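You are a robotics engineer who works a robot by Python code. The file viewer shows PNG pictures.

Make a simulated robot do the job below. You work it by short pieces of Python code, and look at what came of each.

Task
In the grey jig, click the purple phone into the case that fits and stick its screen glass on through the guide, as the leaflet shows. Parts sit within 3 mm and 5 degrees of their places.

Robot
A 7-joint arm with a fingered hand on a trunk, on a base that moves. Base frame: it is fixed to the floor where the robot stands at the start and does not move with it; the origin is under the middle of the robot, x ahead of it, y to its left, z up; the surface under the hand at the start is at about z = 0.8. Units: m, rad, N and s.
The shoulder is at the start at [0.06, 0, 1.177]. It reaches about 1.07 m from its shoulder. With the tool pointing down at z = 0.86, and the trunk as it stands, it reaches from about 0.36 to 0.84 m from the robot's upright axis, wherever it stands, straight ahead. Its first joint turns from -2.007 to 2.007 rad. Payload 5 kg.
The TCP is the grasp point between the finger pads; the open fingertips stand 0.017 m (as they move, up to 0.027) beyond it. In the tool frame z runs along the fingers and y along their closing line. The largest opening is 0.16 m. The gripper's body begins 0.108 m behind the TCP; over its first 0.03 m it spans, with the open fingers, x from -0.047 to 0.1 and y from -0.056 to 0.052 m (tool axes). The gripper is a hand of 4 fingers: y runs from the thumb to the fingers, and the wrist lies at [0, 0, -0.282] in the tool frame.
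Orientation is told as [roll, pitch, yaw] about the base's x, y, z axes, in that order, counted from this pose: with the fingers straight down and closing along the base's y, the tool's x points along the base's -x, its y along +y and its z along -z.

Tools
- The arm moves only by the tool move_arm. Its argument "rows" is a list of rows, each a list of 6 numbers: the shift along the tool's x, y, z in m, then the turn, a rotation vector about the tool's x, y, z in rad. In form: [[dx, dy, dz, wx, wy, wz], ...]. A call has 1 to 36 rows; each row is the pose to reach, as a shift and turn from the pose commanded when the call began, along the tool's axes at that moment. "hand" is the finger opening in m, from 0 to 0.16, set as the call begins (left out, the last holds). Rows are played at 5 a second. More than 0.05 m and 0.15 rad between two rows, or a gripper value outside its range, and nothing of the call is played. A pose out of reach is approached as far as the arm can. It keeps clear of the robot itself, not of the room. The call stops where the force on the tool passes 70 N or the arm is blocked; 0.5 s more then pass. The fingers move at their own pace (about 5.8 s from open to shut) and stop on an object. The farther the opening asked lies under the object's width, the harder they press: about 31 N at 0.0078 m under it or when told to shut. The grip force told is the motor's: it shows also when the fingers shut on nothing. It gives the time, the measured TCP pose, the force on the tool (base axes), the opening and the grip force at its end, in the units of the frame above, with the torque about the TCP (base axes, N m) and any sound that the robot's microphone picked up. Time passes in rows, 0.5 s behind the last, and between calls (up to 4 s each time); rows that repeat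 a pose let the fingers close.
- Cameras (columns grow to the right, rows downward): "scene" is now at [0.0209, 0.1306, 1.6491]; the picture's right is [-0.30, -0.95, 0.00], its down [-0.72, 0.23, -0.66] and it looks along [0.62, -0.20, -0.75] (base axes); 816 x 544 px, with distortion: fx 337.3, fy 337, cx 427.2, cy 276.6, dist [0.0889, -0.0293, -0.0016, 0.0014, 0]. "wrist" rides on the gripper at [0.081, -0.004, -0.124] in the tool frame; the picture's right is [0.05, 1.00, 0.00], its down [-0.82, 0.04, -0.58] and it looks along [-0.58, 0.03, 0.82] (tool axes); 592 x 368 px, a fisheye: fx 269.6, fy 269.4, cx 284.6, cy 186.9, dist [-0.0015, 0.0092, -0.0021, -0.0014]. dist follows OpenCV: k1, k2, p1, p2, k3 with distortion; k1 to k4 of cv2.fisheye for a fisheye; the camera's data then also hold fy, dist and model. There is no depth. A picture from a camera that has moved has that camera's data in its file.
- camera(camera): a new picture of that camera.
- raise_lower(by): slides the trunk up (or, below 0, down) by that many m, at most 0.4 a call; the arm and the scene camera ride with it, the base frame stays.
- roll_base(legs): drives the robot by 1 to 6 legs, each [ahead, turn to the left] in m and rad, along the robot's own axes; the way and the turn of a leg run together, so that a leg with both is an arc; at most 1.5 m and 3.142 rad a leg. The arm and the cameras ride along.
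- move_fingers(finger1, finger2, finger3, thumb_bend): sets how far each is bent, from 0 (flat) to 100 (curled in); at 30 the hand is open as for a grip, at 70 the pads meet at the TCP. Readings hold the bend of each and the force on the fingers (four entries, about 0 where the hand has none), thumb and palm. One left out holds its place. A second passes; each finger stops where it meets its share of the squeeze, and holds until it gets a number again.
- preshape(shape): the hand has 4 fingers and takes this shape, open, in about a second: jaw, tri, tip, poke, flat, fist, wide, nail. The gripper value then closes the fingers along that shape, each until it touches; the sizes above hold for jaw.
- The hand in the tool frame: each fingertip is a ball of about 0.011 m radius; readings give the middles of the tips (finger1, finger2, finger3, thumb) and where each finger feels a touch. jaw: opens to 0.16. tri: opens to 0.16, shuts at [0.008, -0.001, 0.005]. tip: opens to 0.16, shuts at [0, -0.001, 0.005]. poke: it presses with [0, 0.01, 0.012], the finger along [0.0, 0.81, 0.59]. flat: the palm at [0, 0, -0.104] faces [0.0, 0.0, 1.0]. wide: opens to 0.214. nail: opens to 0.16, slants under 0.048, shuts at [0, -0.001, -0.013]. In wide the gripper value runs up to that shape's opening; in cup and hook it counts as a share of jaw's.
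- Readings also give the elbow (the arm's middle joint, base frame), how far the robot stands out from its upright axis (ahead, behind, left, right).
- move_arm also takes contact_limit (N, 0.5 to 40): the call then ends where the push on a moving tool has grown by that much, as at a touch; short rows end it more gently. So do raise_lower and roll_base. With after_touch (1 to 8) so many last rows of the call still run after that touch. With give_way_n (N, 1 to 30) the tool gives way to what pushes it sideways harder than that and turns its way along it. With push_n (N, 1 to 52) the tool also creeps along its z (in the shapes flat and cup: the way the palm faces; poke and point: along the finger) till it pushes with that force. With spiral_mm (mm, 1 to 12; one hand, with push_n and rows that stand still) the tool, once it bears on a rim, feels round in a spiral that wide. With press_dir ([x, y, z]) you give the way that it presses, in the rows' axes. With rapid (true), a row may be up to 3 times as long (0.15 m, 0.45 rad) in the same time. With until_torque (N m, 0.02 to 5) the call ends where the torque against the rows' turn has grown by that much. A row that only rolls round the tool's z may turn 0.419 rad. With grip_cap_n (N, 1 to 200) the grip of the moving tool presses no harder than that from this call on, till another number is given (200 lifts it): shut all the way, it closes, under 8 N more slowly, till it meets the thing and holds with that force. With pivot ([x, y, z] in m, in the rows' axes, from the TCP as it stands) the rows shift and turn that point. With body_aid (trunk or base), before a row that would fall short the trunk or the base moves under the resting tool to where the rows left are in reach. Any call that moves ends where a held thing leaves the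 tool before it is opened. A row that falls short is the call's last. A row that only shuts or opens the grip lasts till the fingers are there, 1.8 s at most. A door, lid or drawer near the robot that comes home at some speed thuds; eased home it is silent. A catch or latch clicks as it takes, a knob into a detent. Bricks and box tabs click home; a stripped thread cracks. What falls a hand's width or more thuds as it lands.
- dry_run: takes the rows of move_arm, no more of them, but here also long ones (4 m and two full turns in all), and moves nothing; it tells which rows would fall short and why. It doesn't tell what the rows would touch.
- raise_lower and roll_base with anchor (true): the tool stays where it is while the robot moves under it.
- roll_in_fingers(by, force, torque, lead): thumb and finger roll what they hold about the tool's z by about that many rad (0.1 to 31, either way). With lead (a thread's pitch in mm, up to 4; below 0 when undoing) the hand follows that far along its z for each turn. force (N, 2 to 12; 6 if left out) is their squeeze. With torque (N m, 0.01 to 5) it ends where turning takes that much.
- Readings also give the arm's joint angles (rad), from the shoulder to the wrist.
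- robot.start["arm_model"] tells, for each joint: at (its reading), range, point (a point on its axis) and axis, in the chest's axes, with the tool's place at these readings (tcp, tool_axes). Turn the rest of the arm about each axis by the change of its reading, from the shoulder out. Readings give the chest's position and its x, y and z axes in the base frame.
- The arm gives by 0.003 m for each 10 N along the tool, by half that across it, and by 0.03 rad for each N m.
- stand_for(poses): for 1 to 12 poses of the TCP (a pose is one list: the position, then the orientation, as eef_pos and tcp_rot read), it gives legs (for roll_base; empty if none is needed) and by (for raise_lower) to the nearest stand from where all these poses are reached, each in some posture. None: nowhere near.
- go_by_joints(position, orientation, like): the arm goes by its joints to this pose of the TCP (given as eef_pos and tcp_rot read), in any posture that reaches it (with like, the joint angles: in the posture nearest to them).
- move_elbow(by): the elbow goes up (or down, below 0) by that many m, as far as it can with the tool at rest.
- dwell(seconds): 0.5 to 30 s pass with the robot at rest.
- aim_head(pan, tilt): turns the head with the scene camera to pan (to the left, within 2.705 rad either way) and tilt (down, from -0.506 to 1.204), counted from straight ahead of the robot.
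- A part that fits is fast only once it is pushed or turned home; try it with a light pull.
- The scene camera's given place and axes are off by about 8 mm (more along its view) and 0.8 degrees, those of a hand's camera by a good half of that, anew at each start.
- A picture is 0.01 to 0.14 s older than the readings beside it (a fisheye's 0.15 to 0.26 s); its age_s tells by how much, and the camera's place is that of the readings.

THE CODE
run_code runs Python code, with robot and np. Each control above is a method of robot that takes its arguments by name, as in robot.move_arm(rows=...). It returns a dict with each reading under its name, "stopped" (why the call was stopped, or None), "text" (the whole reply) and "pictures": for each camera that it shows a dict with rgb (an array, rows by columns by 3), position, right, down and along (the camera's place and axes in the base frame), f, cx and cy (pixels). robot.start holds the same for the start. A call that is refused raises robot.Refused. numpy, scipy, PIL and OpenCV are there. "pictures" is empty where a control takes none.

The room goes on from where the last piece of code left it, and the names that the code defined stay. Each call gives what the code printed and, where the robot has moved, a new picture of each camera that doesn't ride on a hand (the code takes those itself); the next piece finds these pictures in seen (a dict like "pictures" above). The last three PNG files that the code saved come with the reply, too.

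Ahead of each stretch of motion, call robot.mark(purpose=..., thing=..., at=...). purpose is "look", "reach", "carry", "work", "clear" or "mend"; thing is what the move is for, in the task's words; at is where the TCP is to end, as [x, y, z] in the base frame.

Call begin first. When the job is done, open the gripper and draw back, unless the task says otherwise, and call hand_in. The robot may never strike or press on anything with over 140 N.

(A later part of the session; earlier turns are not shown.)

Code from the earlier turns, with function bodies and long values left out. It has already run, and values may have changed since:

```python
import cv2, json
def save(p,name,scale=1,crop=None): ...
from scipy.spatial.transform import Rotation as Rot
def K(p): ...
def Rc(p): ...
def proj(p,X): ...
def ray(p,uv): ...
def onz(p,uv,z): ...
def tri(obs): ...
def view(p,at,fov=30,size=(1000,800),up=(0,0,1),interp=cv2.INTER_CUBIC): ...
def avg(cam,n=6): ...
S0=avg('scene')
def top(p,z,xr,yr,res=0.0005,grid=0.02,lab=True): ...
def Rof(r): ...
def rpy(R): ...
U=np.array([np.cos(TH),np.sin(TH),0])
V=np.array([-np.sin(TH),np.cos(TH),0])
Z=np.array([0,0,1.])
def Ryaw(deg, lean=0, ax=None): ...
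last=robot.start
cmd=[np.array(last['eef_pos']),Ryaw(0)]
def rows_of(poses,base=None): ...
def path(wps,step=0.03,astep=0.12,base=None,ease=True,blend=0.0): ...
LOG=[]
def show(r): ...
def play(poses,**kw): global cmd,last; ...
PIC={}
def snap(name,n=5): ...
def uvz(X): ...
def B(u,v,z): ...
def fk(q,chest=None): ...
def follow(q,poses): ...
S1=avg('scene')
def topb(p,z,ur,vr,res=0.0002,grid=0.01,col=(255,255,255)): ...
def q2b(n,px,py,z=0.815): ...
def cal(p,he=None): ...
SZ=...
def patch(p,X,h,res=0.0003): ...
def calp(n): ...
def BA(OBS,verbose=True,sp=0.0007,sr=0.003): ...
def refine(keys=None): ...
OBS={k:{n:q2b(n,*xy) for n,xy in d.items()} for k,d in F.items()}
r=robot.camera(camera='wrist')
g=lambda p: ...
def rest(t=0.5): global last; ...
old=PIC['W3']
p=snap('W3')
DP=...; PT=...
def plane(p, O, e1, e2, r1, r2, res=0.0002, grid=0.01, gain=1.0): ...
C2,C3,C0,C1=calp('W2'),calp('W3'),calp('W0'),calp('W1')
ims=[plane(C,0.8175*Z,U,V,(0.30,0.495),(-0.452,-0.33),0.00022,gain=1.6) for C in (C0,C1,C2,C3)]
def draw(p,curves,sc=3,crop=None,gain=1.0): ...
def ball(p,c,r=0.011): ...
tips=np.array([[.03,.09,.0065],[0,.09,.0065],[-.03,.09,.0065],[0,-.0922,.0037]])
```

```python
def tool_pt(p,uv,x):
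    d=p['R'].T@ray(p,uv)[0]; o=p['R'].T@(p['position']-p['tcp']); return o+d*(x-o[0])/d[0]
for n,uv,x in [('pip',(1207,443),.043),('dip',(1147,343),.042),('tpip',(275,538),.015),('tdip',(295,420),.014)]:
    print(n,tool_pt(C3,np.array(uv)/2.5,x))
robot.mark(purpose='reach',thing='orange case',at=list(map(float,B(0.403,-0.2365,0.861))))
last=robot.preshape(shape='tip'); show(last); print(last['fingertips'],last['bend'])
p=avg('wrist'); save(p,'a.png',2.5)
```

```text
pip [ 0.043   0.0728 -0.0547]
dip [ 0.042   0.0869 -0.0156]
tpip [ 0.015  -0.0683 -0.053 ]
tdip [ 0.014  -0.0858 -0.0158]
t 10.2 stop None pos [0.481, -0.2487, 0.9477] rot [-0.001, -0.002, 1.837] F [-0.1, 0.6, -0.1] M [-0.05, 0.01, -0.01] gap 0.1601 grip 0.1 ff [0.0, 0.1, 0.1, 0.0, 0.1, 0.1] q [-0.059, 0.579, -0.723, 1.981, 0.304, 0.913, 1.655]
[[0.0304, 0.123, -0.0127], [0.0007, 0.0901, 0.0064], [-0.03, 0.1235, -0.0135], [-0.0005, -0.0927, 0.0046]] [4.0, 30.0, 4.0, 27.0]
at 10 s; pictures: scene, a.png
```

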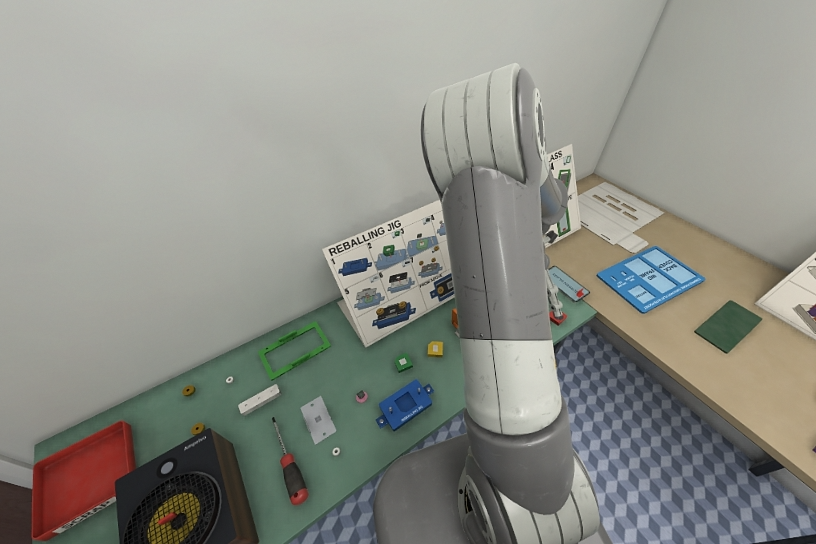

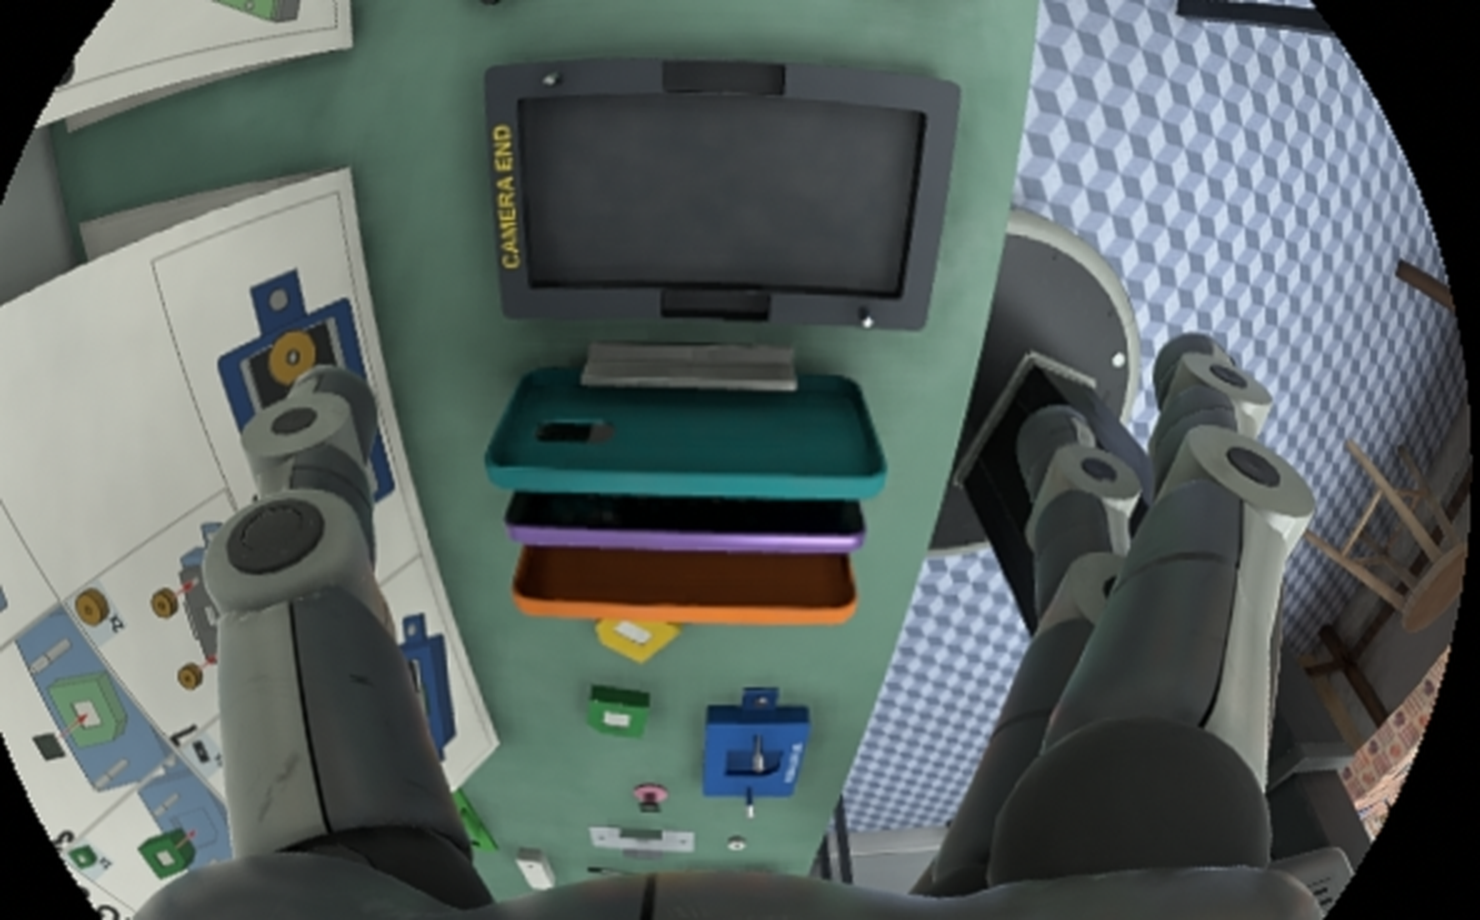

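```python
TH=np.radians(16.5); U=np.array([np.cos(TH),np.sin(TH),0]); V=np.array([-np.sin(TH),np.cos(TH),0])
YS=16.5-270
def sync():
    global cmd
    cmd=[np.array(last['eef_pos']),Rof(last)]
def err():
    print('meas-cmd uvz mm',uvz(np.array(last['eef_pos'])-cmd[0])*1000,'rot deg',np.degrees(uvz(Rot.from_matrix(Rof(last)@cmd[1].T).as_rotvec())))
def pinch(G,R,zb=0.008): return (np.array(G)-R[:,2]*zb,R)
Ra=Ryaw(YS,47)
wp=[pinch(B(0.3967,-0.262,0.905),Ra),pinch(B(0.3967,-0.2485,0.861),Ra),pinch(B(0.3967,-0.2485,0.96),Ra),pinch(B(0.386,-0.386,0.95),Ryaw(YS,0)),pinch(B(0.386,-0.386,0.832),Ryaw(YS,-25))]
print(robot.dry_run(rows=rows_of(wp))['text'])
r=play(path([wp[0]],astep=.12)); err(); rest(); err()
p=snap('W4'); save(p,'a.png',2.5)
```

```text
every row is in reach
fingertips at the last pose, as now bent (base frame): [[0.367, -0.313, 0.865], [0.393, -0.285, 0.835], [0.351, -0.261, 0.839], [0.568, -0.233, 0.836]]
t 12.5 stop None pos [0.4569, -0.1444, 0.9099] rot [0.006, -0.822, 1.851] F [1.3, -0.2, -0.4] M [0.01, 0.02, 0.0] gap 0.1601 grip 0.1 ff [0.0, 0.1, 0.0, 0.0, 0.0, 0.0] q [0.36, 0.883, -0.379, 1.7, 0.15, 1.756, 1.201]
    ["joints allow a turn about the tool's z of: [2.967, -5.236]"]
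meas-cmd uvz mm [ 0.3729 -0.3694 -0.556 ] rot deg [ 0.098   0.2339 -0.1939]
t 13.0 stop None pos [0.4567, -0.1445, 0.9102] rot [0.005, -0.821, 1.855] F [-0.5, -0.2, -0.4] M [0.01, -0.01, 0.02] gap 0.1601 grip 0.2 ff [0.1, 0.0, 0.1, 0.0, 0.1, 0.1] q [0.36, 0.883, -0.379, 1.702, 0.15, 1.754, 1.201]
    ['mean force: [-0.38, -0.12, -0.44]']
meas-cmd uvz mm [ 0.1528 -0.4084 -0.256 ] rot deg [ 0.0402  0.1952 -0.0067]
at 13 s; pictures: scene, a.png
```

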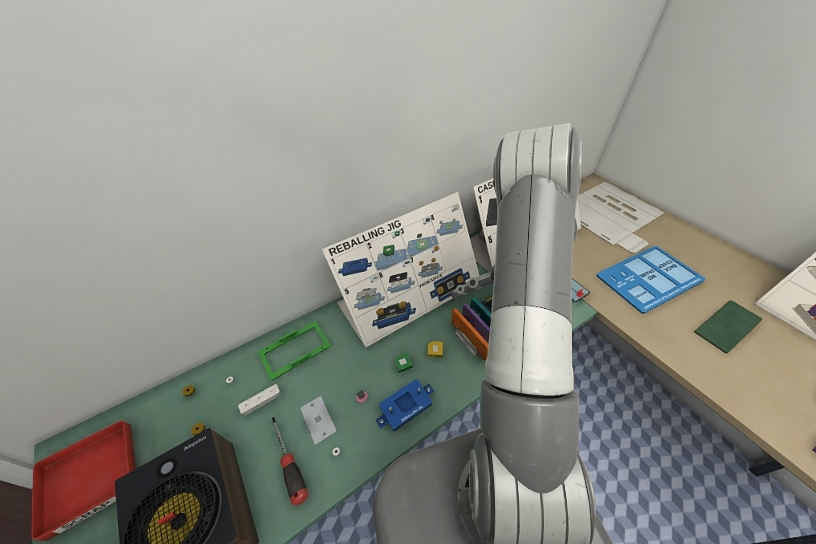

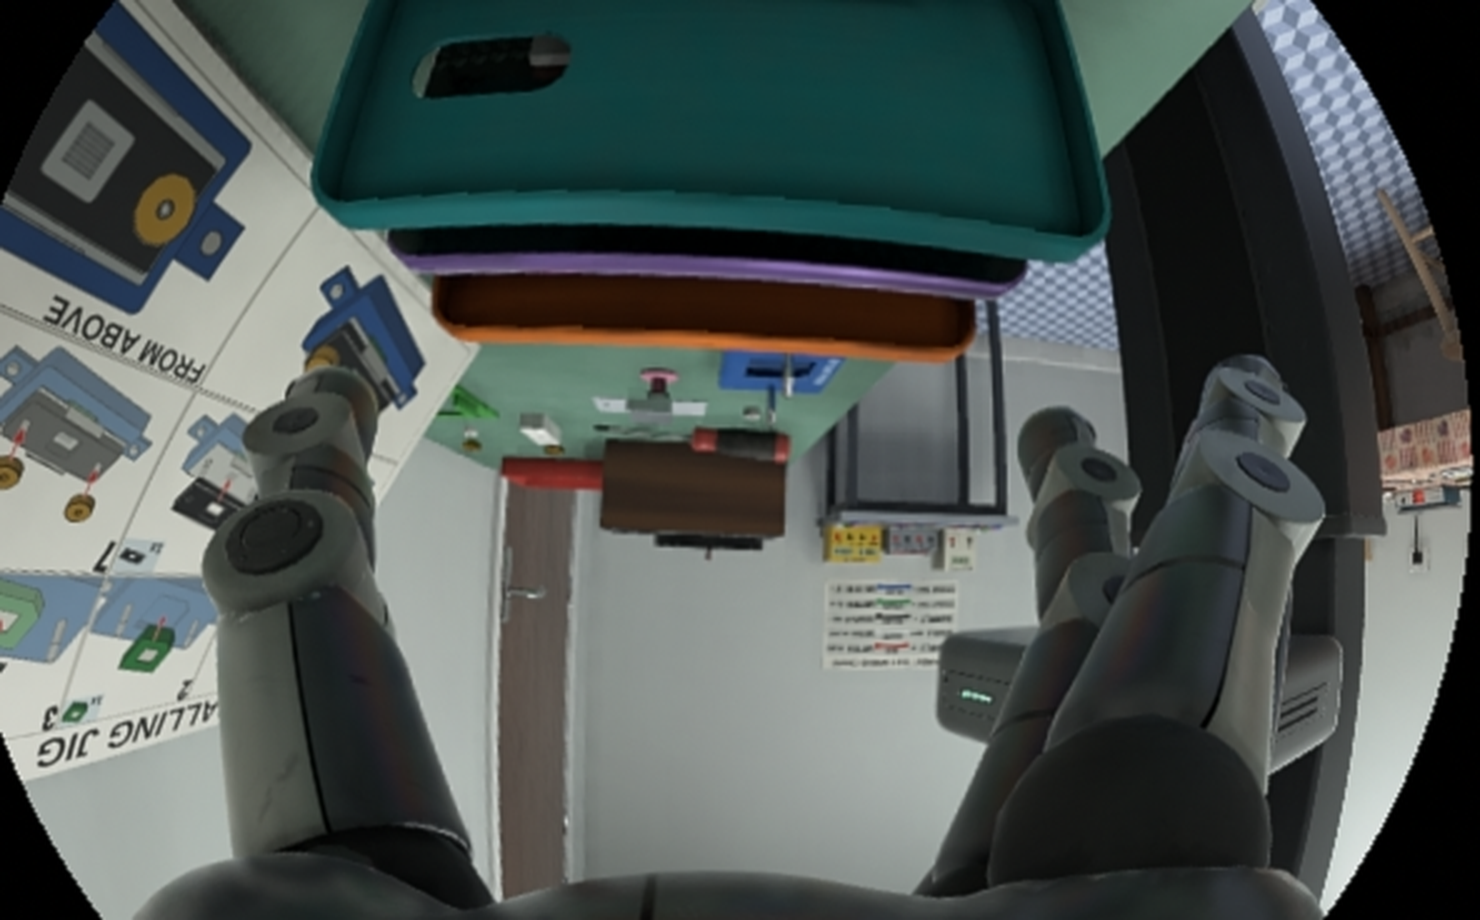

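```python
print(last['fingertips'],last['bend'])
C4=calp('W4')
for C in (C2,C3,C4): print(uvz(C['position']))
ims=[plane(C,-0.3185*V,U,Z,(0.31,0.485),(0.795,0.895),0.0002,gain=1.6) for C in (C0,C2,C3,C4)]
save(np.vstack([np.hstack(ims[:2]),np.hstack(ims[2:])]),'a.png')
ims=[plane(C,-0.2505*V,U,Z,(0.31,0.485),(0.795,0.895),0.0002,gain=1.6) for C in (C0,C2,C3,C4)]
save(np.vstack([np.hstack(ims[:2]),np.hstack(ims[2:])]),'b.png')
```

```text
[[0.03, 0.1249, -0.0146], [0.0007, 0.0901, 0.0064], [-0.0304, 0.1252, -0.0153], [-0.0005, -0.0927, 0.0046]] [1.0, 30.0, 1.0, 30.0]
[ 0.4629 -0.4177  1.0986]
[ 0.3893 -0.4572  1.0695]
[ 0.3961 -0.4145  0.9348]
at 13 s; pictures: a.png, b.png
```

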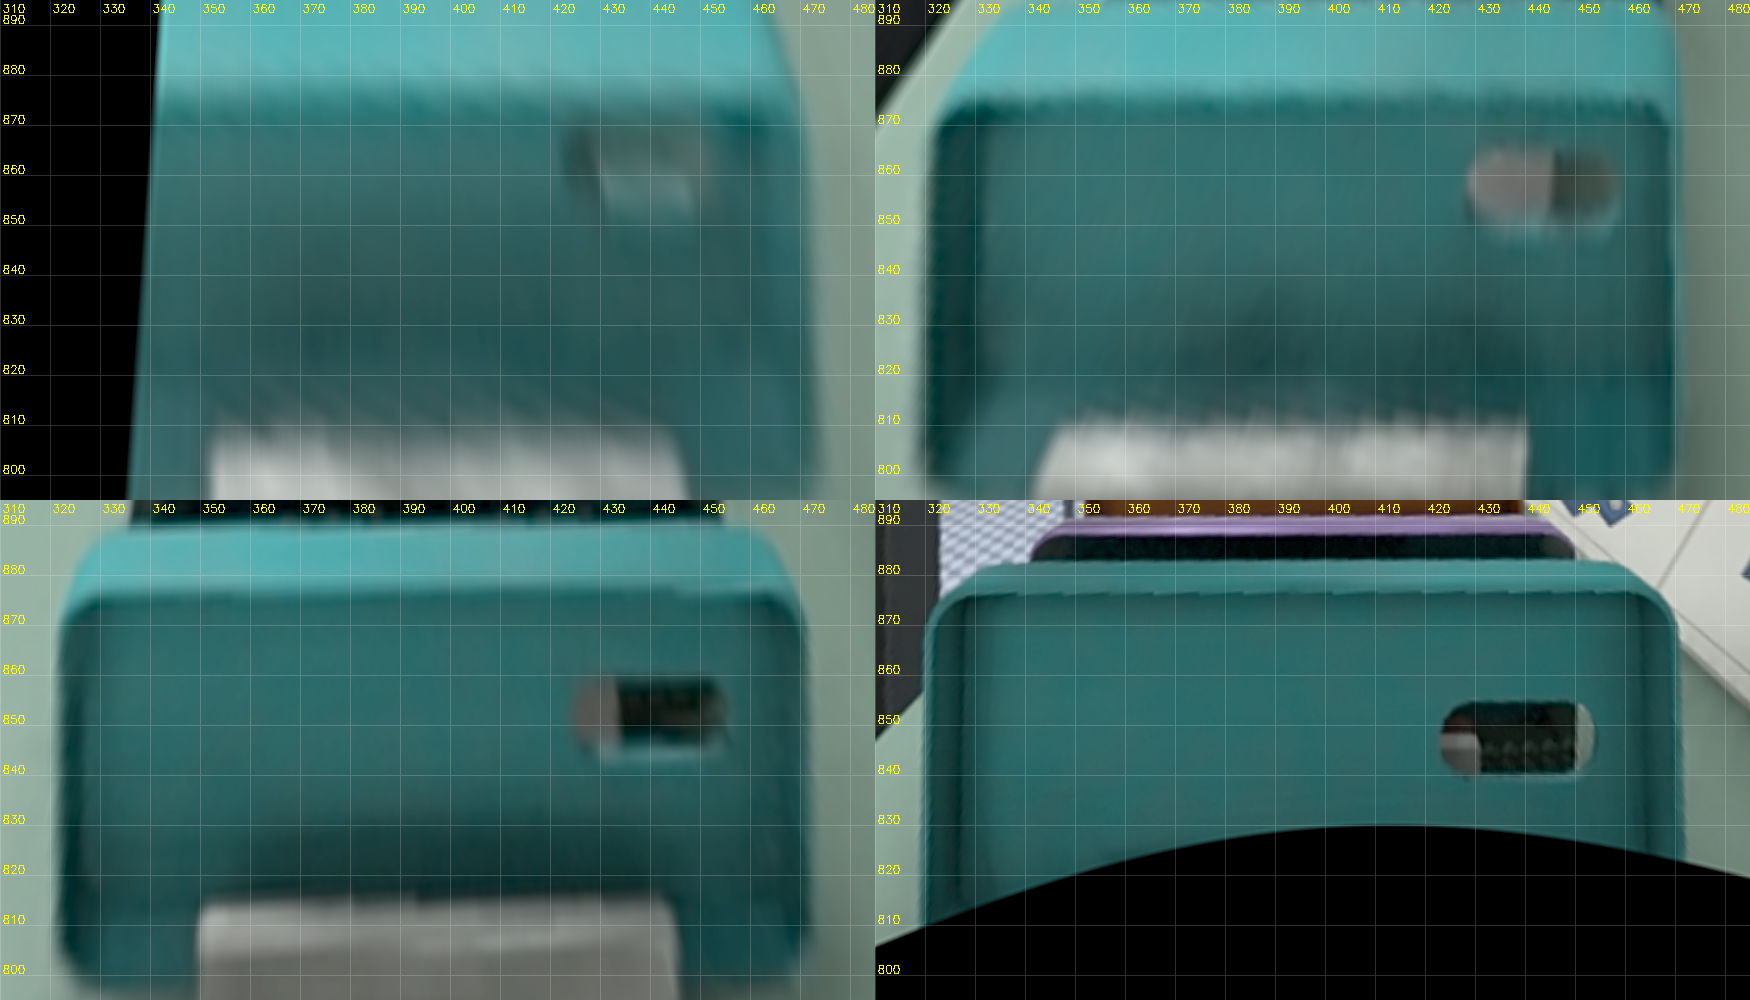

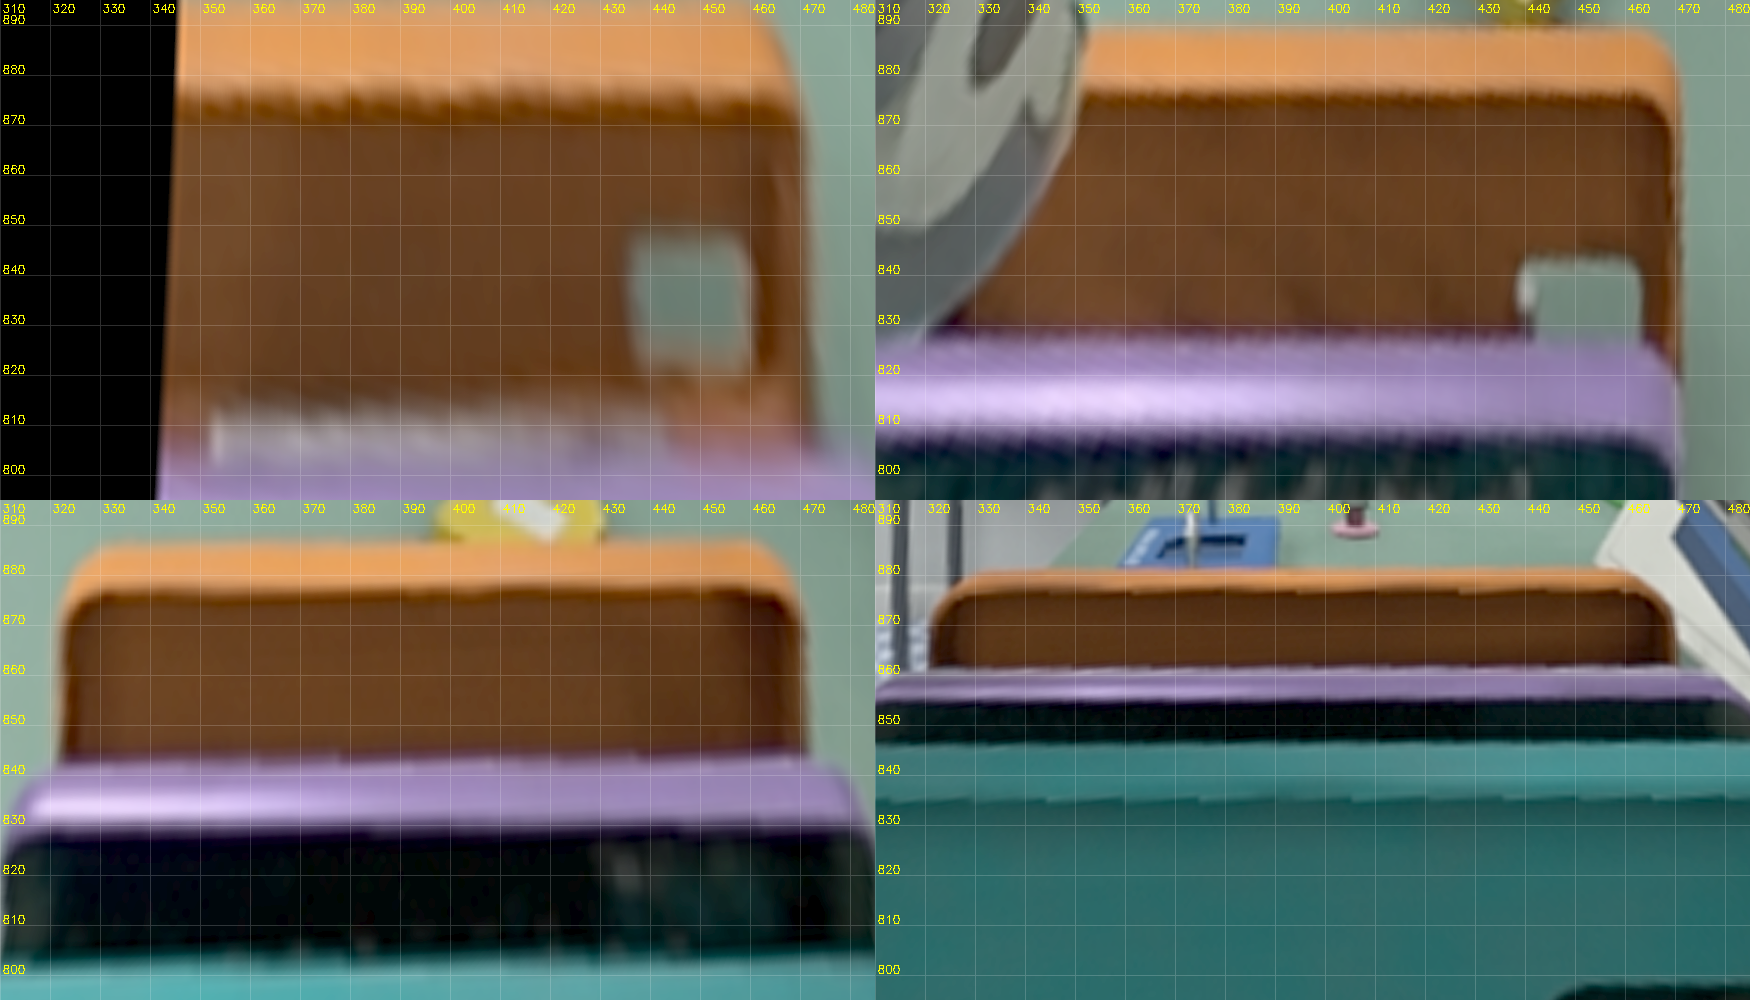

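```python
def px(x,y,s=2.5): return (np.array([x,y],float)+.5)/s-.5
def pxr(x,y): return np.array([591,367])-px(x,y)
OBS['holeR']=dict(W0=px(872,355),W1=pxr(418,733),W3=px(279,299))
OBS['goldR']=dict(W0=px(910,347),W1=pxr(393,772),W3=px(293,357))
OBS['goldL']=dict(W0=px(1012,329),W1=pxr(326,878),W4=px(166,209))
OBS['chipL']=dict(W0=px(962,339),W1=pxr(357,824),W4=px(87,150))
OBS['nut2']=dict(W1=pxr(128,832),W3=px(190,676),W4=px(79,507))
OBS['nut0']=dict(W1=pxr(147,718),W3=px(91,607))
OBS['lf3']=dict(W0=px(1269,246),W3=px(498,742),W4=px(481,345))
HE,PT,DP=BA(OBS)
for k in PT: print(k,uvz(PT[k]))
d=uvz(PT['nut0'])-uvz(PT['lf3']); sl=(d[0]*U+d[2]*Z); sl/=np.linalg.norm(sl)
AX={k:(sl,V) for k in ['holeR','goldR','goldL','chipL','nut2','nut0','lf3','lf1','lf2']}
SZ.update(goldR=(.008,.008),goldL=(.014,.014),chipL=(.014,.014))
def patch(p,X,h,ax,res=0.0003):
    im=plane(p,X,-ax[1],ax[0],(-h[1],h[1]-1e-6),(-h[0]+1e-6,h[0]),res,0)
    return cv2.cvtColor(im,cv2.COLOR_RGB2GRAY).astype(np.float32)
def refine(keys=None):
    for k in keys or OBS:
        X=PT[k]; h=SZ.get(k,(.009,.009)); ns=list(OBS[k]); C={n:calp(n) for n in ns}; ax=AX.get(k,(U,V))
        ds={n:np.linalg.norm(X-C[n]['position']) for n in ns}; ref=min(ns,key=ds.get)
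        T=patch(C[ref],X,h,ax); OBS[k][ref]=proj(C[ref],X)[0]
        for n in ns:
            if n==ref: continue
            I=patch(C[n],X,(h[0]+.003,h[1]+.003),ax); sg=max(.3,np.sqrt(ds[n]**2-ds[ref]**2)/270/.0003*.7)
            Tb=cv2.GaussianBlur(T,(0,0),sg); M=np.float32([[1,0,10],[0,1,10]])
            try:
                cc,M=cv2.findTransformECC(Tb,I,M,cv2.MOTION_TRANSLATION,(3,100,1e-5),None,3)
                if cc>.8: OBS[k][n]=proj(C[n],X-ax[0]*(M[1,2]-10)*.0003-ax[1]*(M[0,2]-10)*.0003)[0]
                else: print('low',k,n,cc)
            except cv2.error: print('fail',k,n)
for it in range(3):
    refine(); HE,PT,DP=BA(OBS,sp=.0005,sr=.002)
print(DP)
for k in PT: print(k,uvz(PT[k]),{n:tuple(np.round(proj(calp(n),PT[k])[0]-uv,2).tolist()) for n,uv in OBS[k].items()})
C0,C1,C2,C3,C4=[calp('W%d'%i) for i in range(5)]
ims=[plane(C,-0.2505*V,U,Z,(0.31,0.485),(0.84,0.895),0.0002,gain=1.6) for C in (C0,C2,C3,C4)]
save(np.vstack([np.hstack(ims[:2]),np.hstack(ims[2:])]),'b.png')
```

```text
he [ 0.0036  0.0003  0.0005  0.0027  0.003  -0.0105] sd [0.0006 0.001  0.0011 0.0018 0.0033 0.0038] rms 0.11159962267214985
text [ 0.4681 -0.4005  0.8162]
win [ 0.4476 -0.5246  0.8009]
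red [ 0.3149 -0.5137  0.81  ]
yel [ 0.4266 -0.1556  0.8121]
lf1 [ 0.5376 -0.4173  0.8083]
lf2 [ 0.5335 -0.4683  0.8051]
gl [ 0.4144 -0.6303  0.8079]
pFL [ 0.4616 -0.3621  0.8153]
pFR [ 0.4621 -0.4402  0.8172]
pNR [ 0.3123 -0.4411  0.815 ]
pNL [ 0.3094 -0.3642  0.8158]
grn [ 0.4417 -0.0622  0.8128]
holeR [ 0.5653 -0.3738  0.842 ]
goldR [ 0.5645 -0.3471  0.8428]
goldL [ 0.5641 -0.271   0.843 ]
chipL [ 0.5658 -0.309   0.8423]
nut2 [ 0.6177 -0.2388  0.9363]
nut0 [ 0.6274 -0.299   0.9538]
lf3 [0.5427 0.0054 0.8007]
he [ 0.0031  0.0006 -0.0005  0.0013  0.0043 -0.0096] sd [0.0004 0.0008 0.0008 0.0014 0.0025 0.003 ] rms 0.09382431622503264
he [ 0.0031  0.0006 -0.0005  0.0013  0.0043 -0.0097] sd [0.0004 0.0008 0.0008 0.0014 0.0025 0.003 ] rms 0.09224977021257097
he [ 0.0031  0.0006 -0.0005  0.0013  0.0043 -0.0098] sd [0.0004 0.0008 0.0008 0.0014 0.0025 0.003 ] rms 0.0910239878925322
{'W0': array([ 0.    , -0.0002,  0.0001,  0.0007, -0.0011,  0.0006]), 'W1': array([-0.0004, -0.    , -0.0008,  0.0001,  0.0012, -0.0036]), 'W2': array([ 0.0008, -0.0001, -0.0002,  0.001 , -0.0005,  0.0024]), 'W3': array([-0.0005,  0.    ,  0.0011, -0.    ,  0.0003,  0.0003]), 'W4': array([ 0.0001,  0.0003, -0.0002, -0.0016,  0.0004, -0.0002])}
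text [ 0.4684 -0.4007  0.8168] {'W0': (-0.05, -0.04), 'W1': (0.0, -0.05), 'W2': (-0.0, 0.0), 'W3': (-0.05, -0.01)}
win [ 0.4479 -0.5247  0.8022] {'W0': (0.18, 0.06), 'W1': (-0.21, 0.11), 'W2': (-0.04, -0.04)}
red [ 0.315  -0.5137  0.8115] {'W0': (-0.08, -0.06), 'W1': (0.11, 0.03), 'W2': (-0.04, 0.03)}
yel [ 0.427  -0.155   0.8125] {'W0': (-0.09, 0.04), 'W2': (-0.09, -0.04), 'W3': (0.09, -0.02)}
lf1 [ 0.5413 -0.417   0.8031] {'W0': (0.22, -0.05), 'W1': (-0.11, 0.01), 'W3': (-0.08, -0.09)}
lf2 [ 0.5364 -0.4683  0.7993] {'W0': (0.1, 0.11), 'W1': (-0.05, 0.32), 'W3': (0.19, 0.14)}
gl [ 0.4143 -0.6298  0.8097] {'W0': (-0.11, -0.0), 'W1': (0.13, 0.07), 'W2': (-0.11, 0.06)}
pFL [ 0.4621 -0.362   0.816 ] {'W0': (-0.27, -0.16), 'W1': (0.0, -0.14), 'W2': (0.01, -0.07), 'W3': (-0.11, 0.09)}
pFR [ 0.4623 -0.4408  0.8176] {'W0': (0.23, -0.15), 'W1': (0.16, -0.16), 'W2': (0.19, 0.03), 'W3': (-0.04, -0.11)}
pNR [ 0.3128 -0.441   0.8165] {'W1': (-0.12, -0.08), 'W2': (0.09, 0.03), 'W3': (-0.12, 0.05)}
pNL [ 0.3094 -0.3641  0.8167] {'W2': (0.05, -0.04), 'W3': (0.03, 0.04)}
grn [ 0.4419 -0.0614  0.8129] {'W0': (-0.02, 0.07), 'W2': (-0.05, 0.02), 'W3': (0.06, -0.05)}
holeR [ 0.5662 -0.3735  0.8415] {'W0': (-0.08, 0.01), 'W1': (0.05, 0.02), 'W3': (0.05, 0.03)}
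goldR [ 0.5652 -0.347   0.8427] {'W0': (0.02, 0.02), 'W1': (-0.02, 0.01), 'W3': (0.01, 0.0)}
goldL [ 0.5641 -0.2712  0.8438] {'W0': (-0.05, 0.07), 'W1': (-0.01, -0.09), 'W4': (-0.01, -0.0)}
chipL [ 0.5647 -0.3098  0.8436] {'W0': (-0.05, 0.05), 'W1': (-0.01, 0.01), 'W4': (0.04, 0.01)}
nut2 [ 0.6169 -0.2403  0.9372] {'W1': (0.07, -0.15), 'W3': (0.02, -0.08), 'W4': (-0.1, 0.03)}
nut0 [ 0.629  -0.2983  0.9537] {'W1': (0.0, 0.05), 'W3': (0.04, 0.01)}
lf3 [ 0.5392 -0.001   0.8049] {'W0': (0.01, 0.02), 'W3': (-0.09, -0.05), 'W4': (0.1, 0.03)}
at 13 s; pictures: b.png
```

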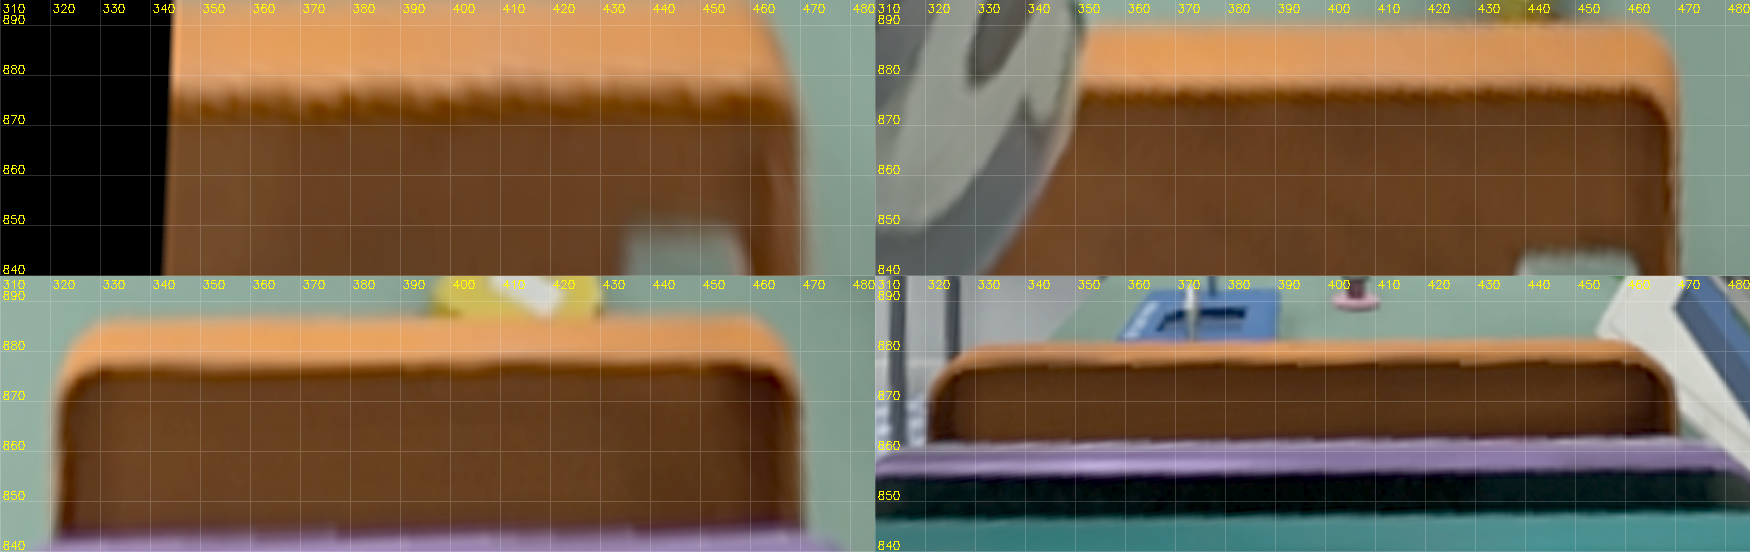

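```python
r=play(path([pinch(B(0.3957,-0.2483,0.860),Ra,0.0065)],step=.012),contact_limit=5); err()
p=snap('tmp'); save(p,'a.png',2.5); del PIC['tmp']
if not r['stopped'] and max(r['finger forces'])<0.6:
    r=play([tuple(cmd)]*5,hand=0.135,grip_cap_n=12); print(r['fingertips'],r['bend'])
    p=snap('W5'); save(p,'b.png',2.5)
```

```text
t 15.4 stop None pos [0.451, -0.1316, 0.8652] rot [0.005, -0.821, 1.855] F [0.0, -0.3, -0.2] M [-0.03, 0.0, 0.01] gap 0.1601 grip 0.1 ff [0.1, 0.0, 0.1, 0.0, 0.1, 0.0] q [0.346, 0.96, -0.368, 1.717, 0.237, 1.66, 1.196]
    ["joints allow a turn about the tool's z of: [2.967, -5.236]"]
meas-cmd uvz mm [-0.6487 -1.2178  0.767 ] rot deg [ 0.0402  0.1952 -0.0067]
t 17.3 stop None pos [0.4498, -0.1328, 0.8655] rot [0.009, -0.816, 1.847] F [-1.5, -1.9, 2.0] M [-0.11, 0.09, -0.09] gap 0.1492 grip 11.7 ff [3.6, 9.8, 0.0, 0.0, 9.8, 0.0] q [0.344, 0.956, -0.374, 1.721, 0.239, 1.658, 1.201]
    ['mean force: [-0.5, -0.4, 0.74]', 'touch: [[0.0355, 0.0649, -0.056], [0.0, 0.075, 0.0033], -, [0.0009, -0.0758, 0.0027]]', "joints allow a turn about the tool's z of: [2.967, -5.236]"]
[[0.0303, 0.0998, 0.0022], [-0.0004, 0.0833, 0.0075], [-0.0301, 0.0983, 0.0033], [-0.0003, -0.0854, 0.0054]] [23.0, 34.0, 24.0, 33.0]
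at 17 s; pictures: scene, a.png, b.png
```

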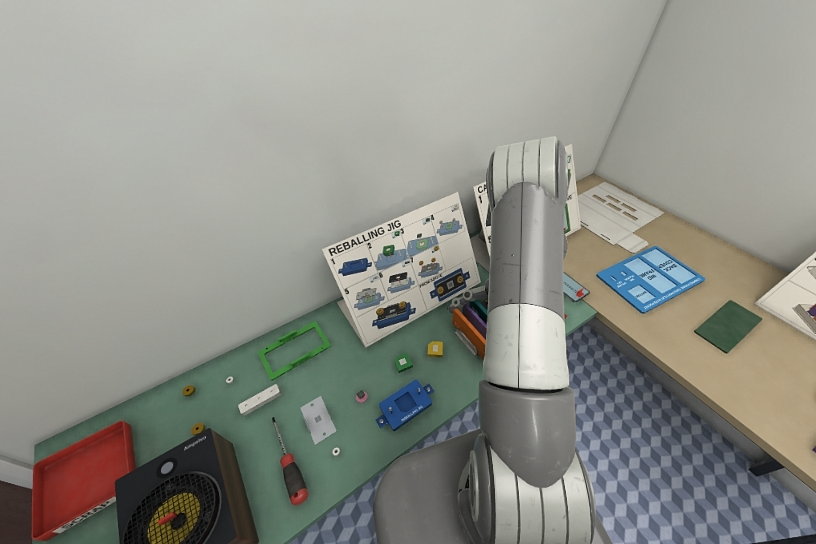

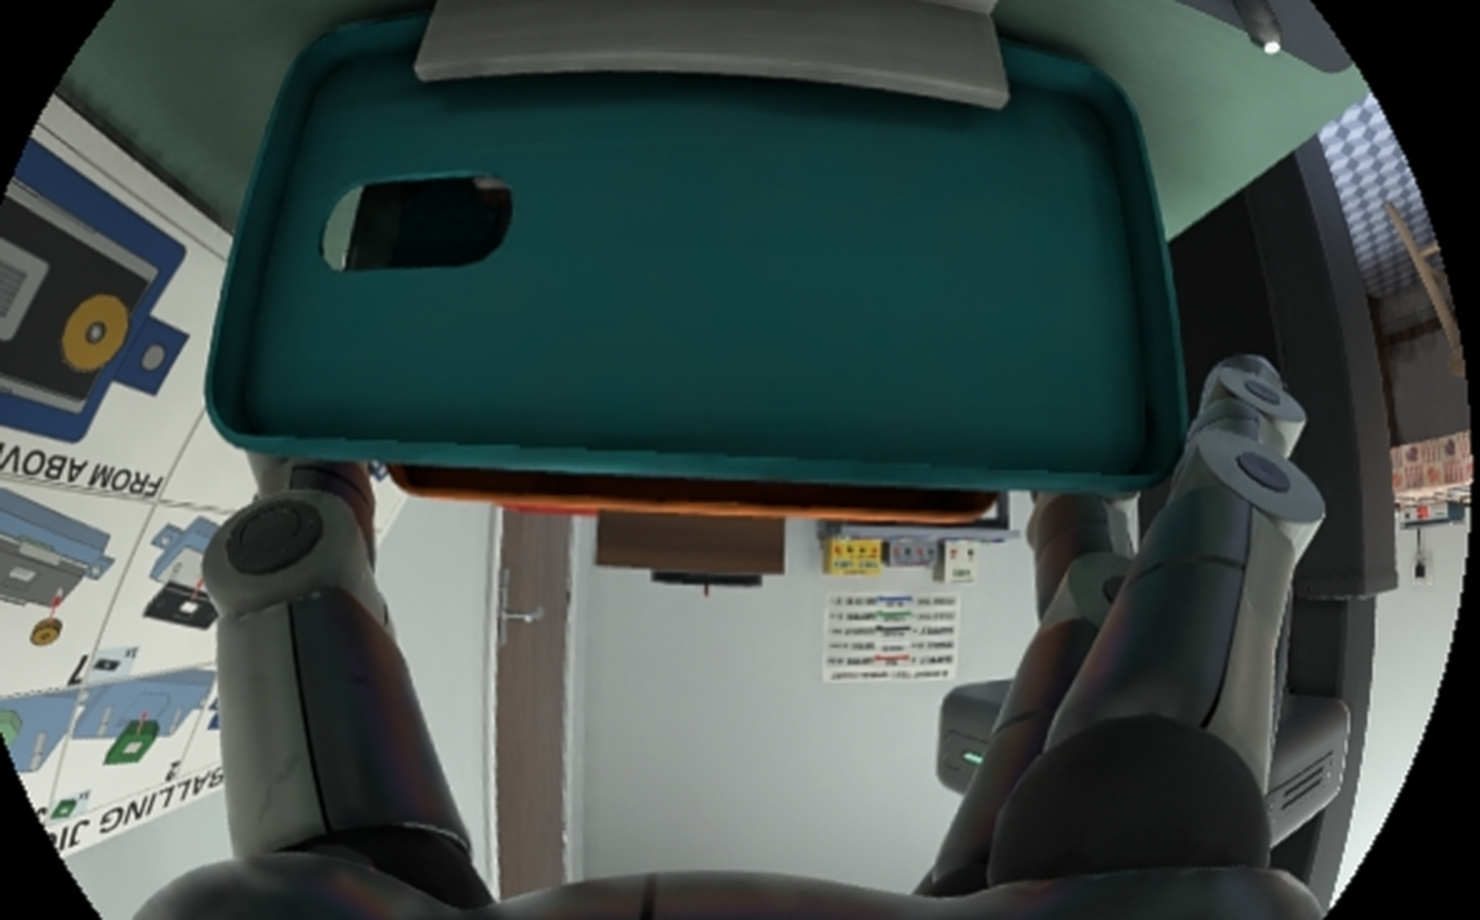

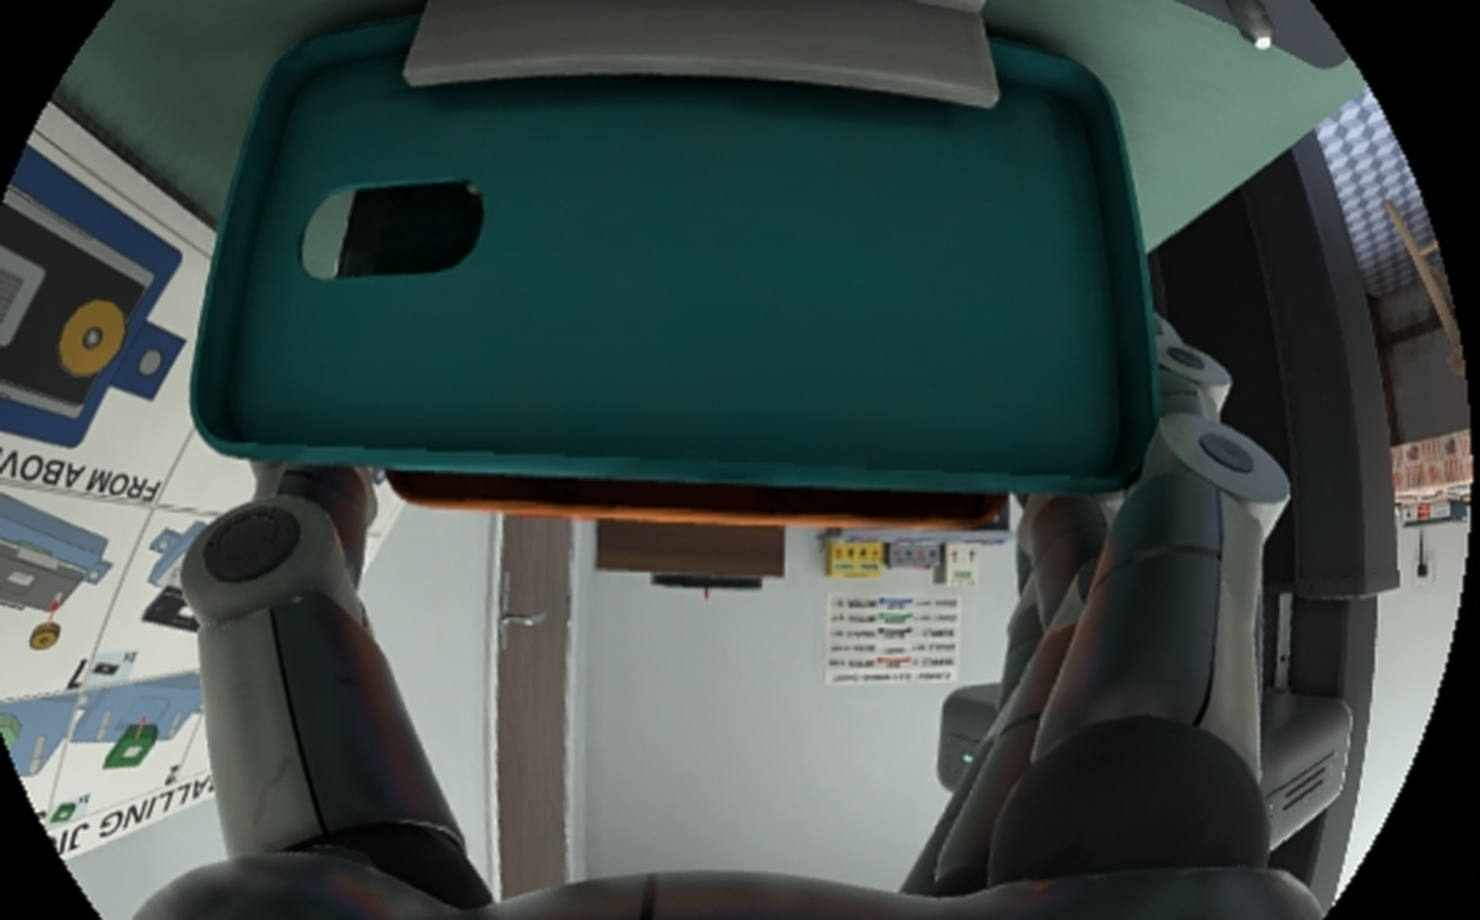

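```python
robot.mark(purpose='mend',thing='orange case',at=list(map(float,cmd[0])))
last=robot.move_fingers(finger1=0,finger3=0); show(last); print(last['fingertips'],last['bend'],last['shape']); err()
p=snap('W5'); save(p,'b.png',2.5)
```

```text
t 18.4 stop None pos [0.4502, -0.1309, 0.8648] rot [0.004, -0.822, 1.853] F [-0.7, 0.3, 0.5] M [-0.01, -0.04, 0.03] gap 0.1908 grip 11.1 ff [0.1, 10.8, 0.0, 0.0, 10.8, 0.1] q [0.346, 0.958, -0.37, 1.717, 0.237, 1.66, 1.196]
    ['mean force: [-0.83, -0.87, 0.96]', 'touch: [-, [-0.0002, 0.0752, 0.0053], -, [-0.0009, -0.0756, 0.0024]]']
[[0.0301, 0.1168, -0.0091], [-0.0004, 0.0833, 0.0075], [-0.0303, 0.1146, -0.008], [-0.0003, -0.0854, 0.0054]] [8.0, 34.0, 10.0, 33.0] fingers
meas-cmd uvz mm [-1.217  -0.3194  0.367 ] rot deg [ 0.0976  0.1559 -0.1632]
at 18 s; pictures: scene, b.png
```

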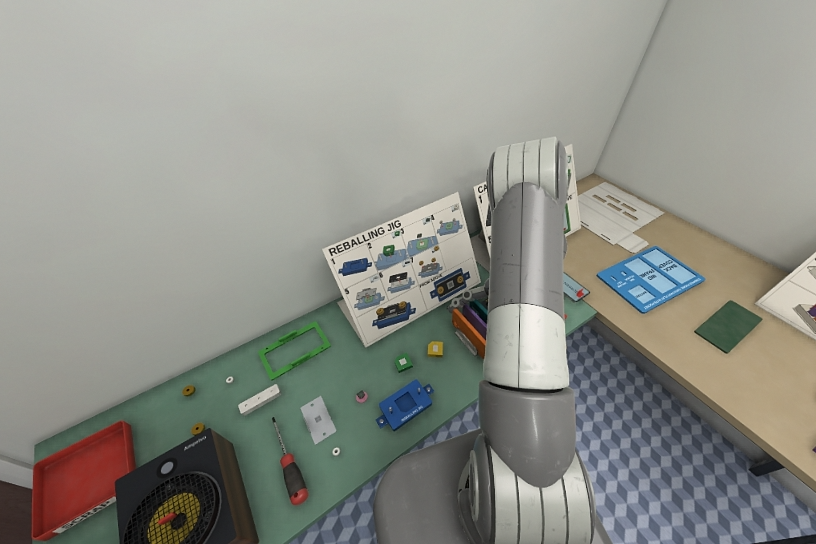

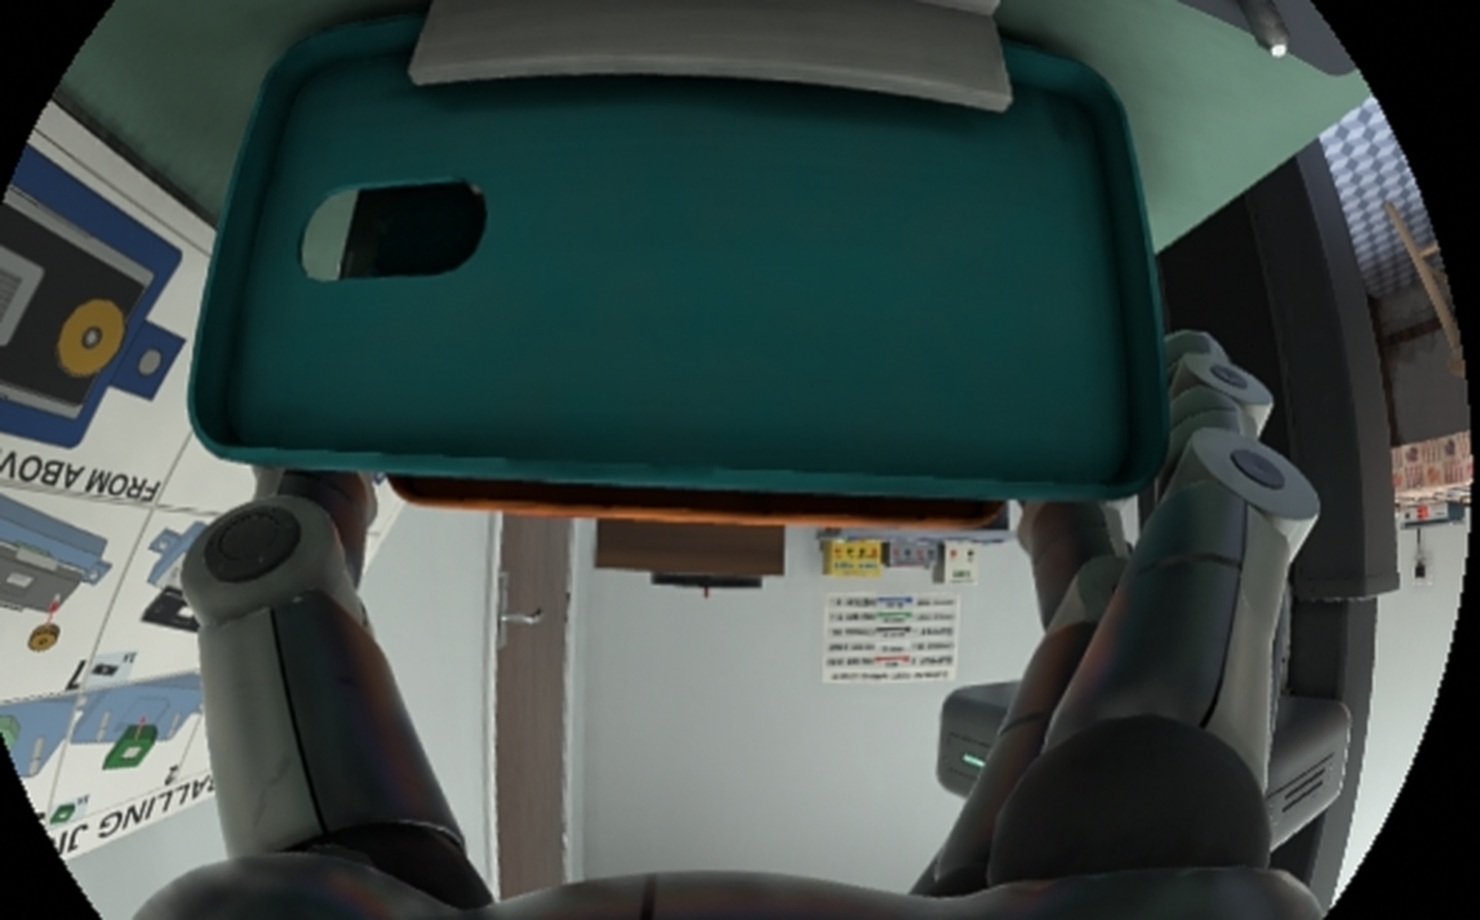

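```python
ZB=0.0065
Rp=Ryaw(YS,-27)
tgt=pinch(B(0.3865,-0.3855,0.856),Rp,ZB)
robot.mark(purpose='carry',thing='orange case',at=list(map(float,pinch(B(0.3865,-0.3855,0.832),Rp,ZB)[0])))
P=path([pinch(B(0.3957,-0.2483,0.90),Ra,ZB),pinch(B(0.395,-0.2483,0.965),Ryaw(YS,42),ZB),pinch(B(0.390,-0.33,0.965),Ryaw(YS,10),ZB),pinch(B(0.3865,-0.3855,0.915),Ryaw(YS,-18),ZB),tgt],step=.02,astep=.09,blend=1.2)
print(len(P))
r=play(P); rest(); err(); print(last['fingertips'],last['bend'])
p=snap('W6'); save(p,'a.png',2.5)
```

```text
22
t 23.1 stop None pos [0.4794, -0.2576, 0.8614] rot [0.001, 0.47, 1.858] F [-0.2, 0.1, 0.4] M [0.04, -0.01, -0.03] gap 0.1921 grip 11.3 ff [0.0, 11.0, 0.0, 0.0, 11.0, 0.0] q [-0.281, 0.735, -0.686, 2.241, 0.52, 0.068, 2.094]
    ['touch: [-, [0.0003, 0.0751, 0.0052], -, [-0.001, -0.0753, 0.0018]]', "joints allow a turn about the tool's z of: [1.745, -6.283]"]
t 23.6 stop None pos [0.4795, -0.2574, 0.8615] rot [0.001, 0.47, 1.858] F [0.4, 0.2, -0.3] M [0.02, 0.0, 0.01] gap 0.1921 grip 10.7 ff [0.1, 11.0, 0.0, 0.0, 10.9, 0.1] q [-0.281, 0.735, -0.686, 2.241, 0.518, 0.068, 2.094]
    ['mean force: [0.36, 0.37, -0.61]', 'touch: [-, [0.0006, 0.0747, 0.0051], -, [-0.0005, -0.0764, 0.0019]]']
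meas-cmd uvz mm [ 0.1485 -0.4365 -0.2915] rot deg [ 0.071   0.051  -0.0704]
[[0.0304, 0.1192, -0.0102], [-0.0004, 0.0833, 0.0075], [-0.0298, 0.1164, -0.0089], [-0.0003, -0.0854, 0.0054]] [7.0, 34.0, 9.0, 33.0]
at 24 s; pictures: scene, a.png
```

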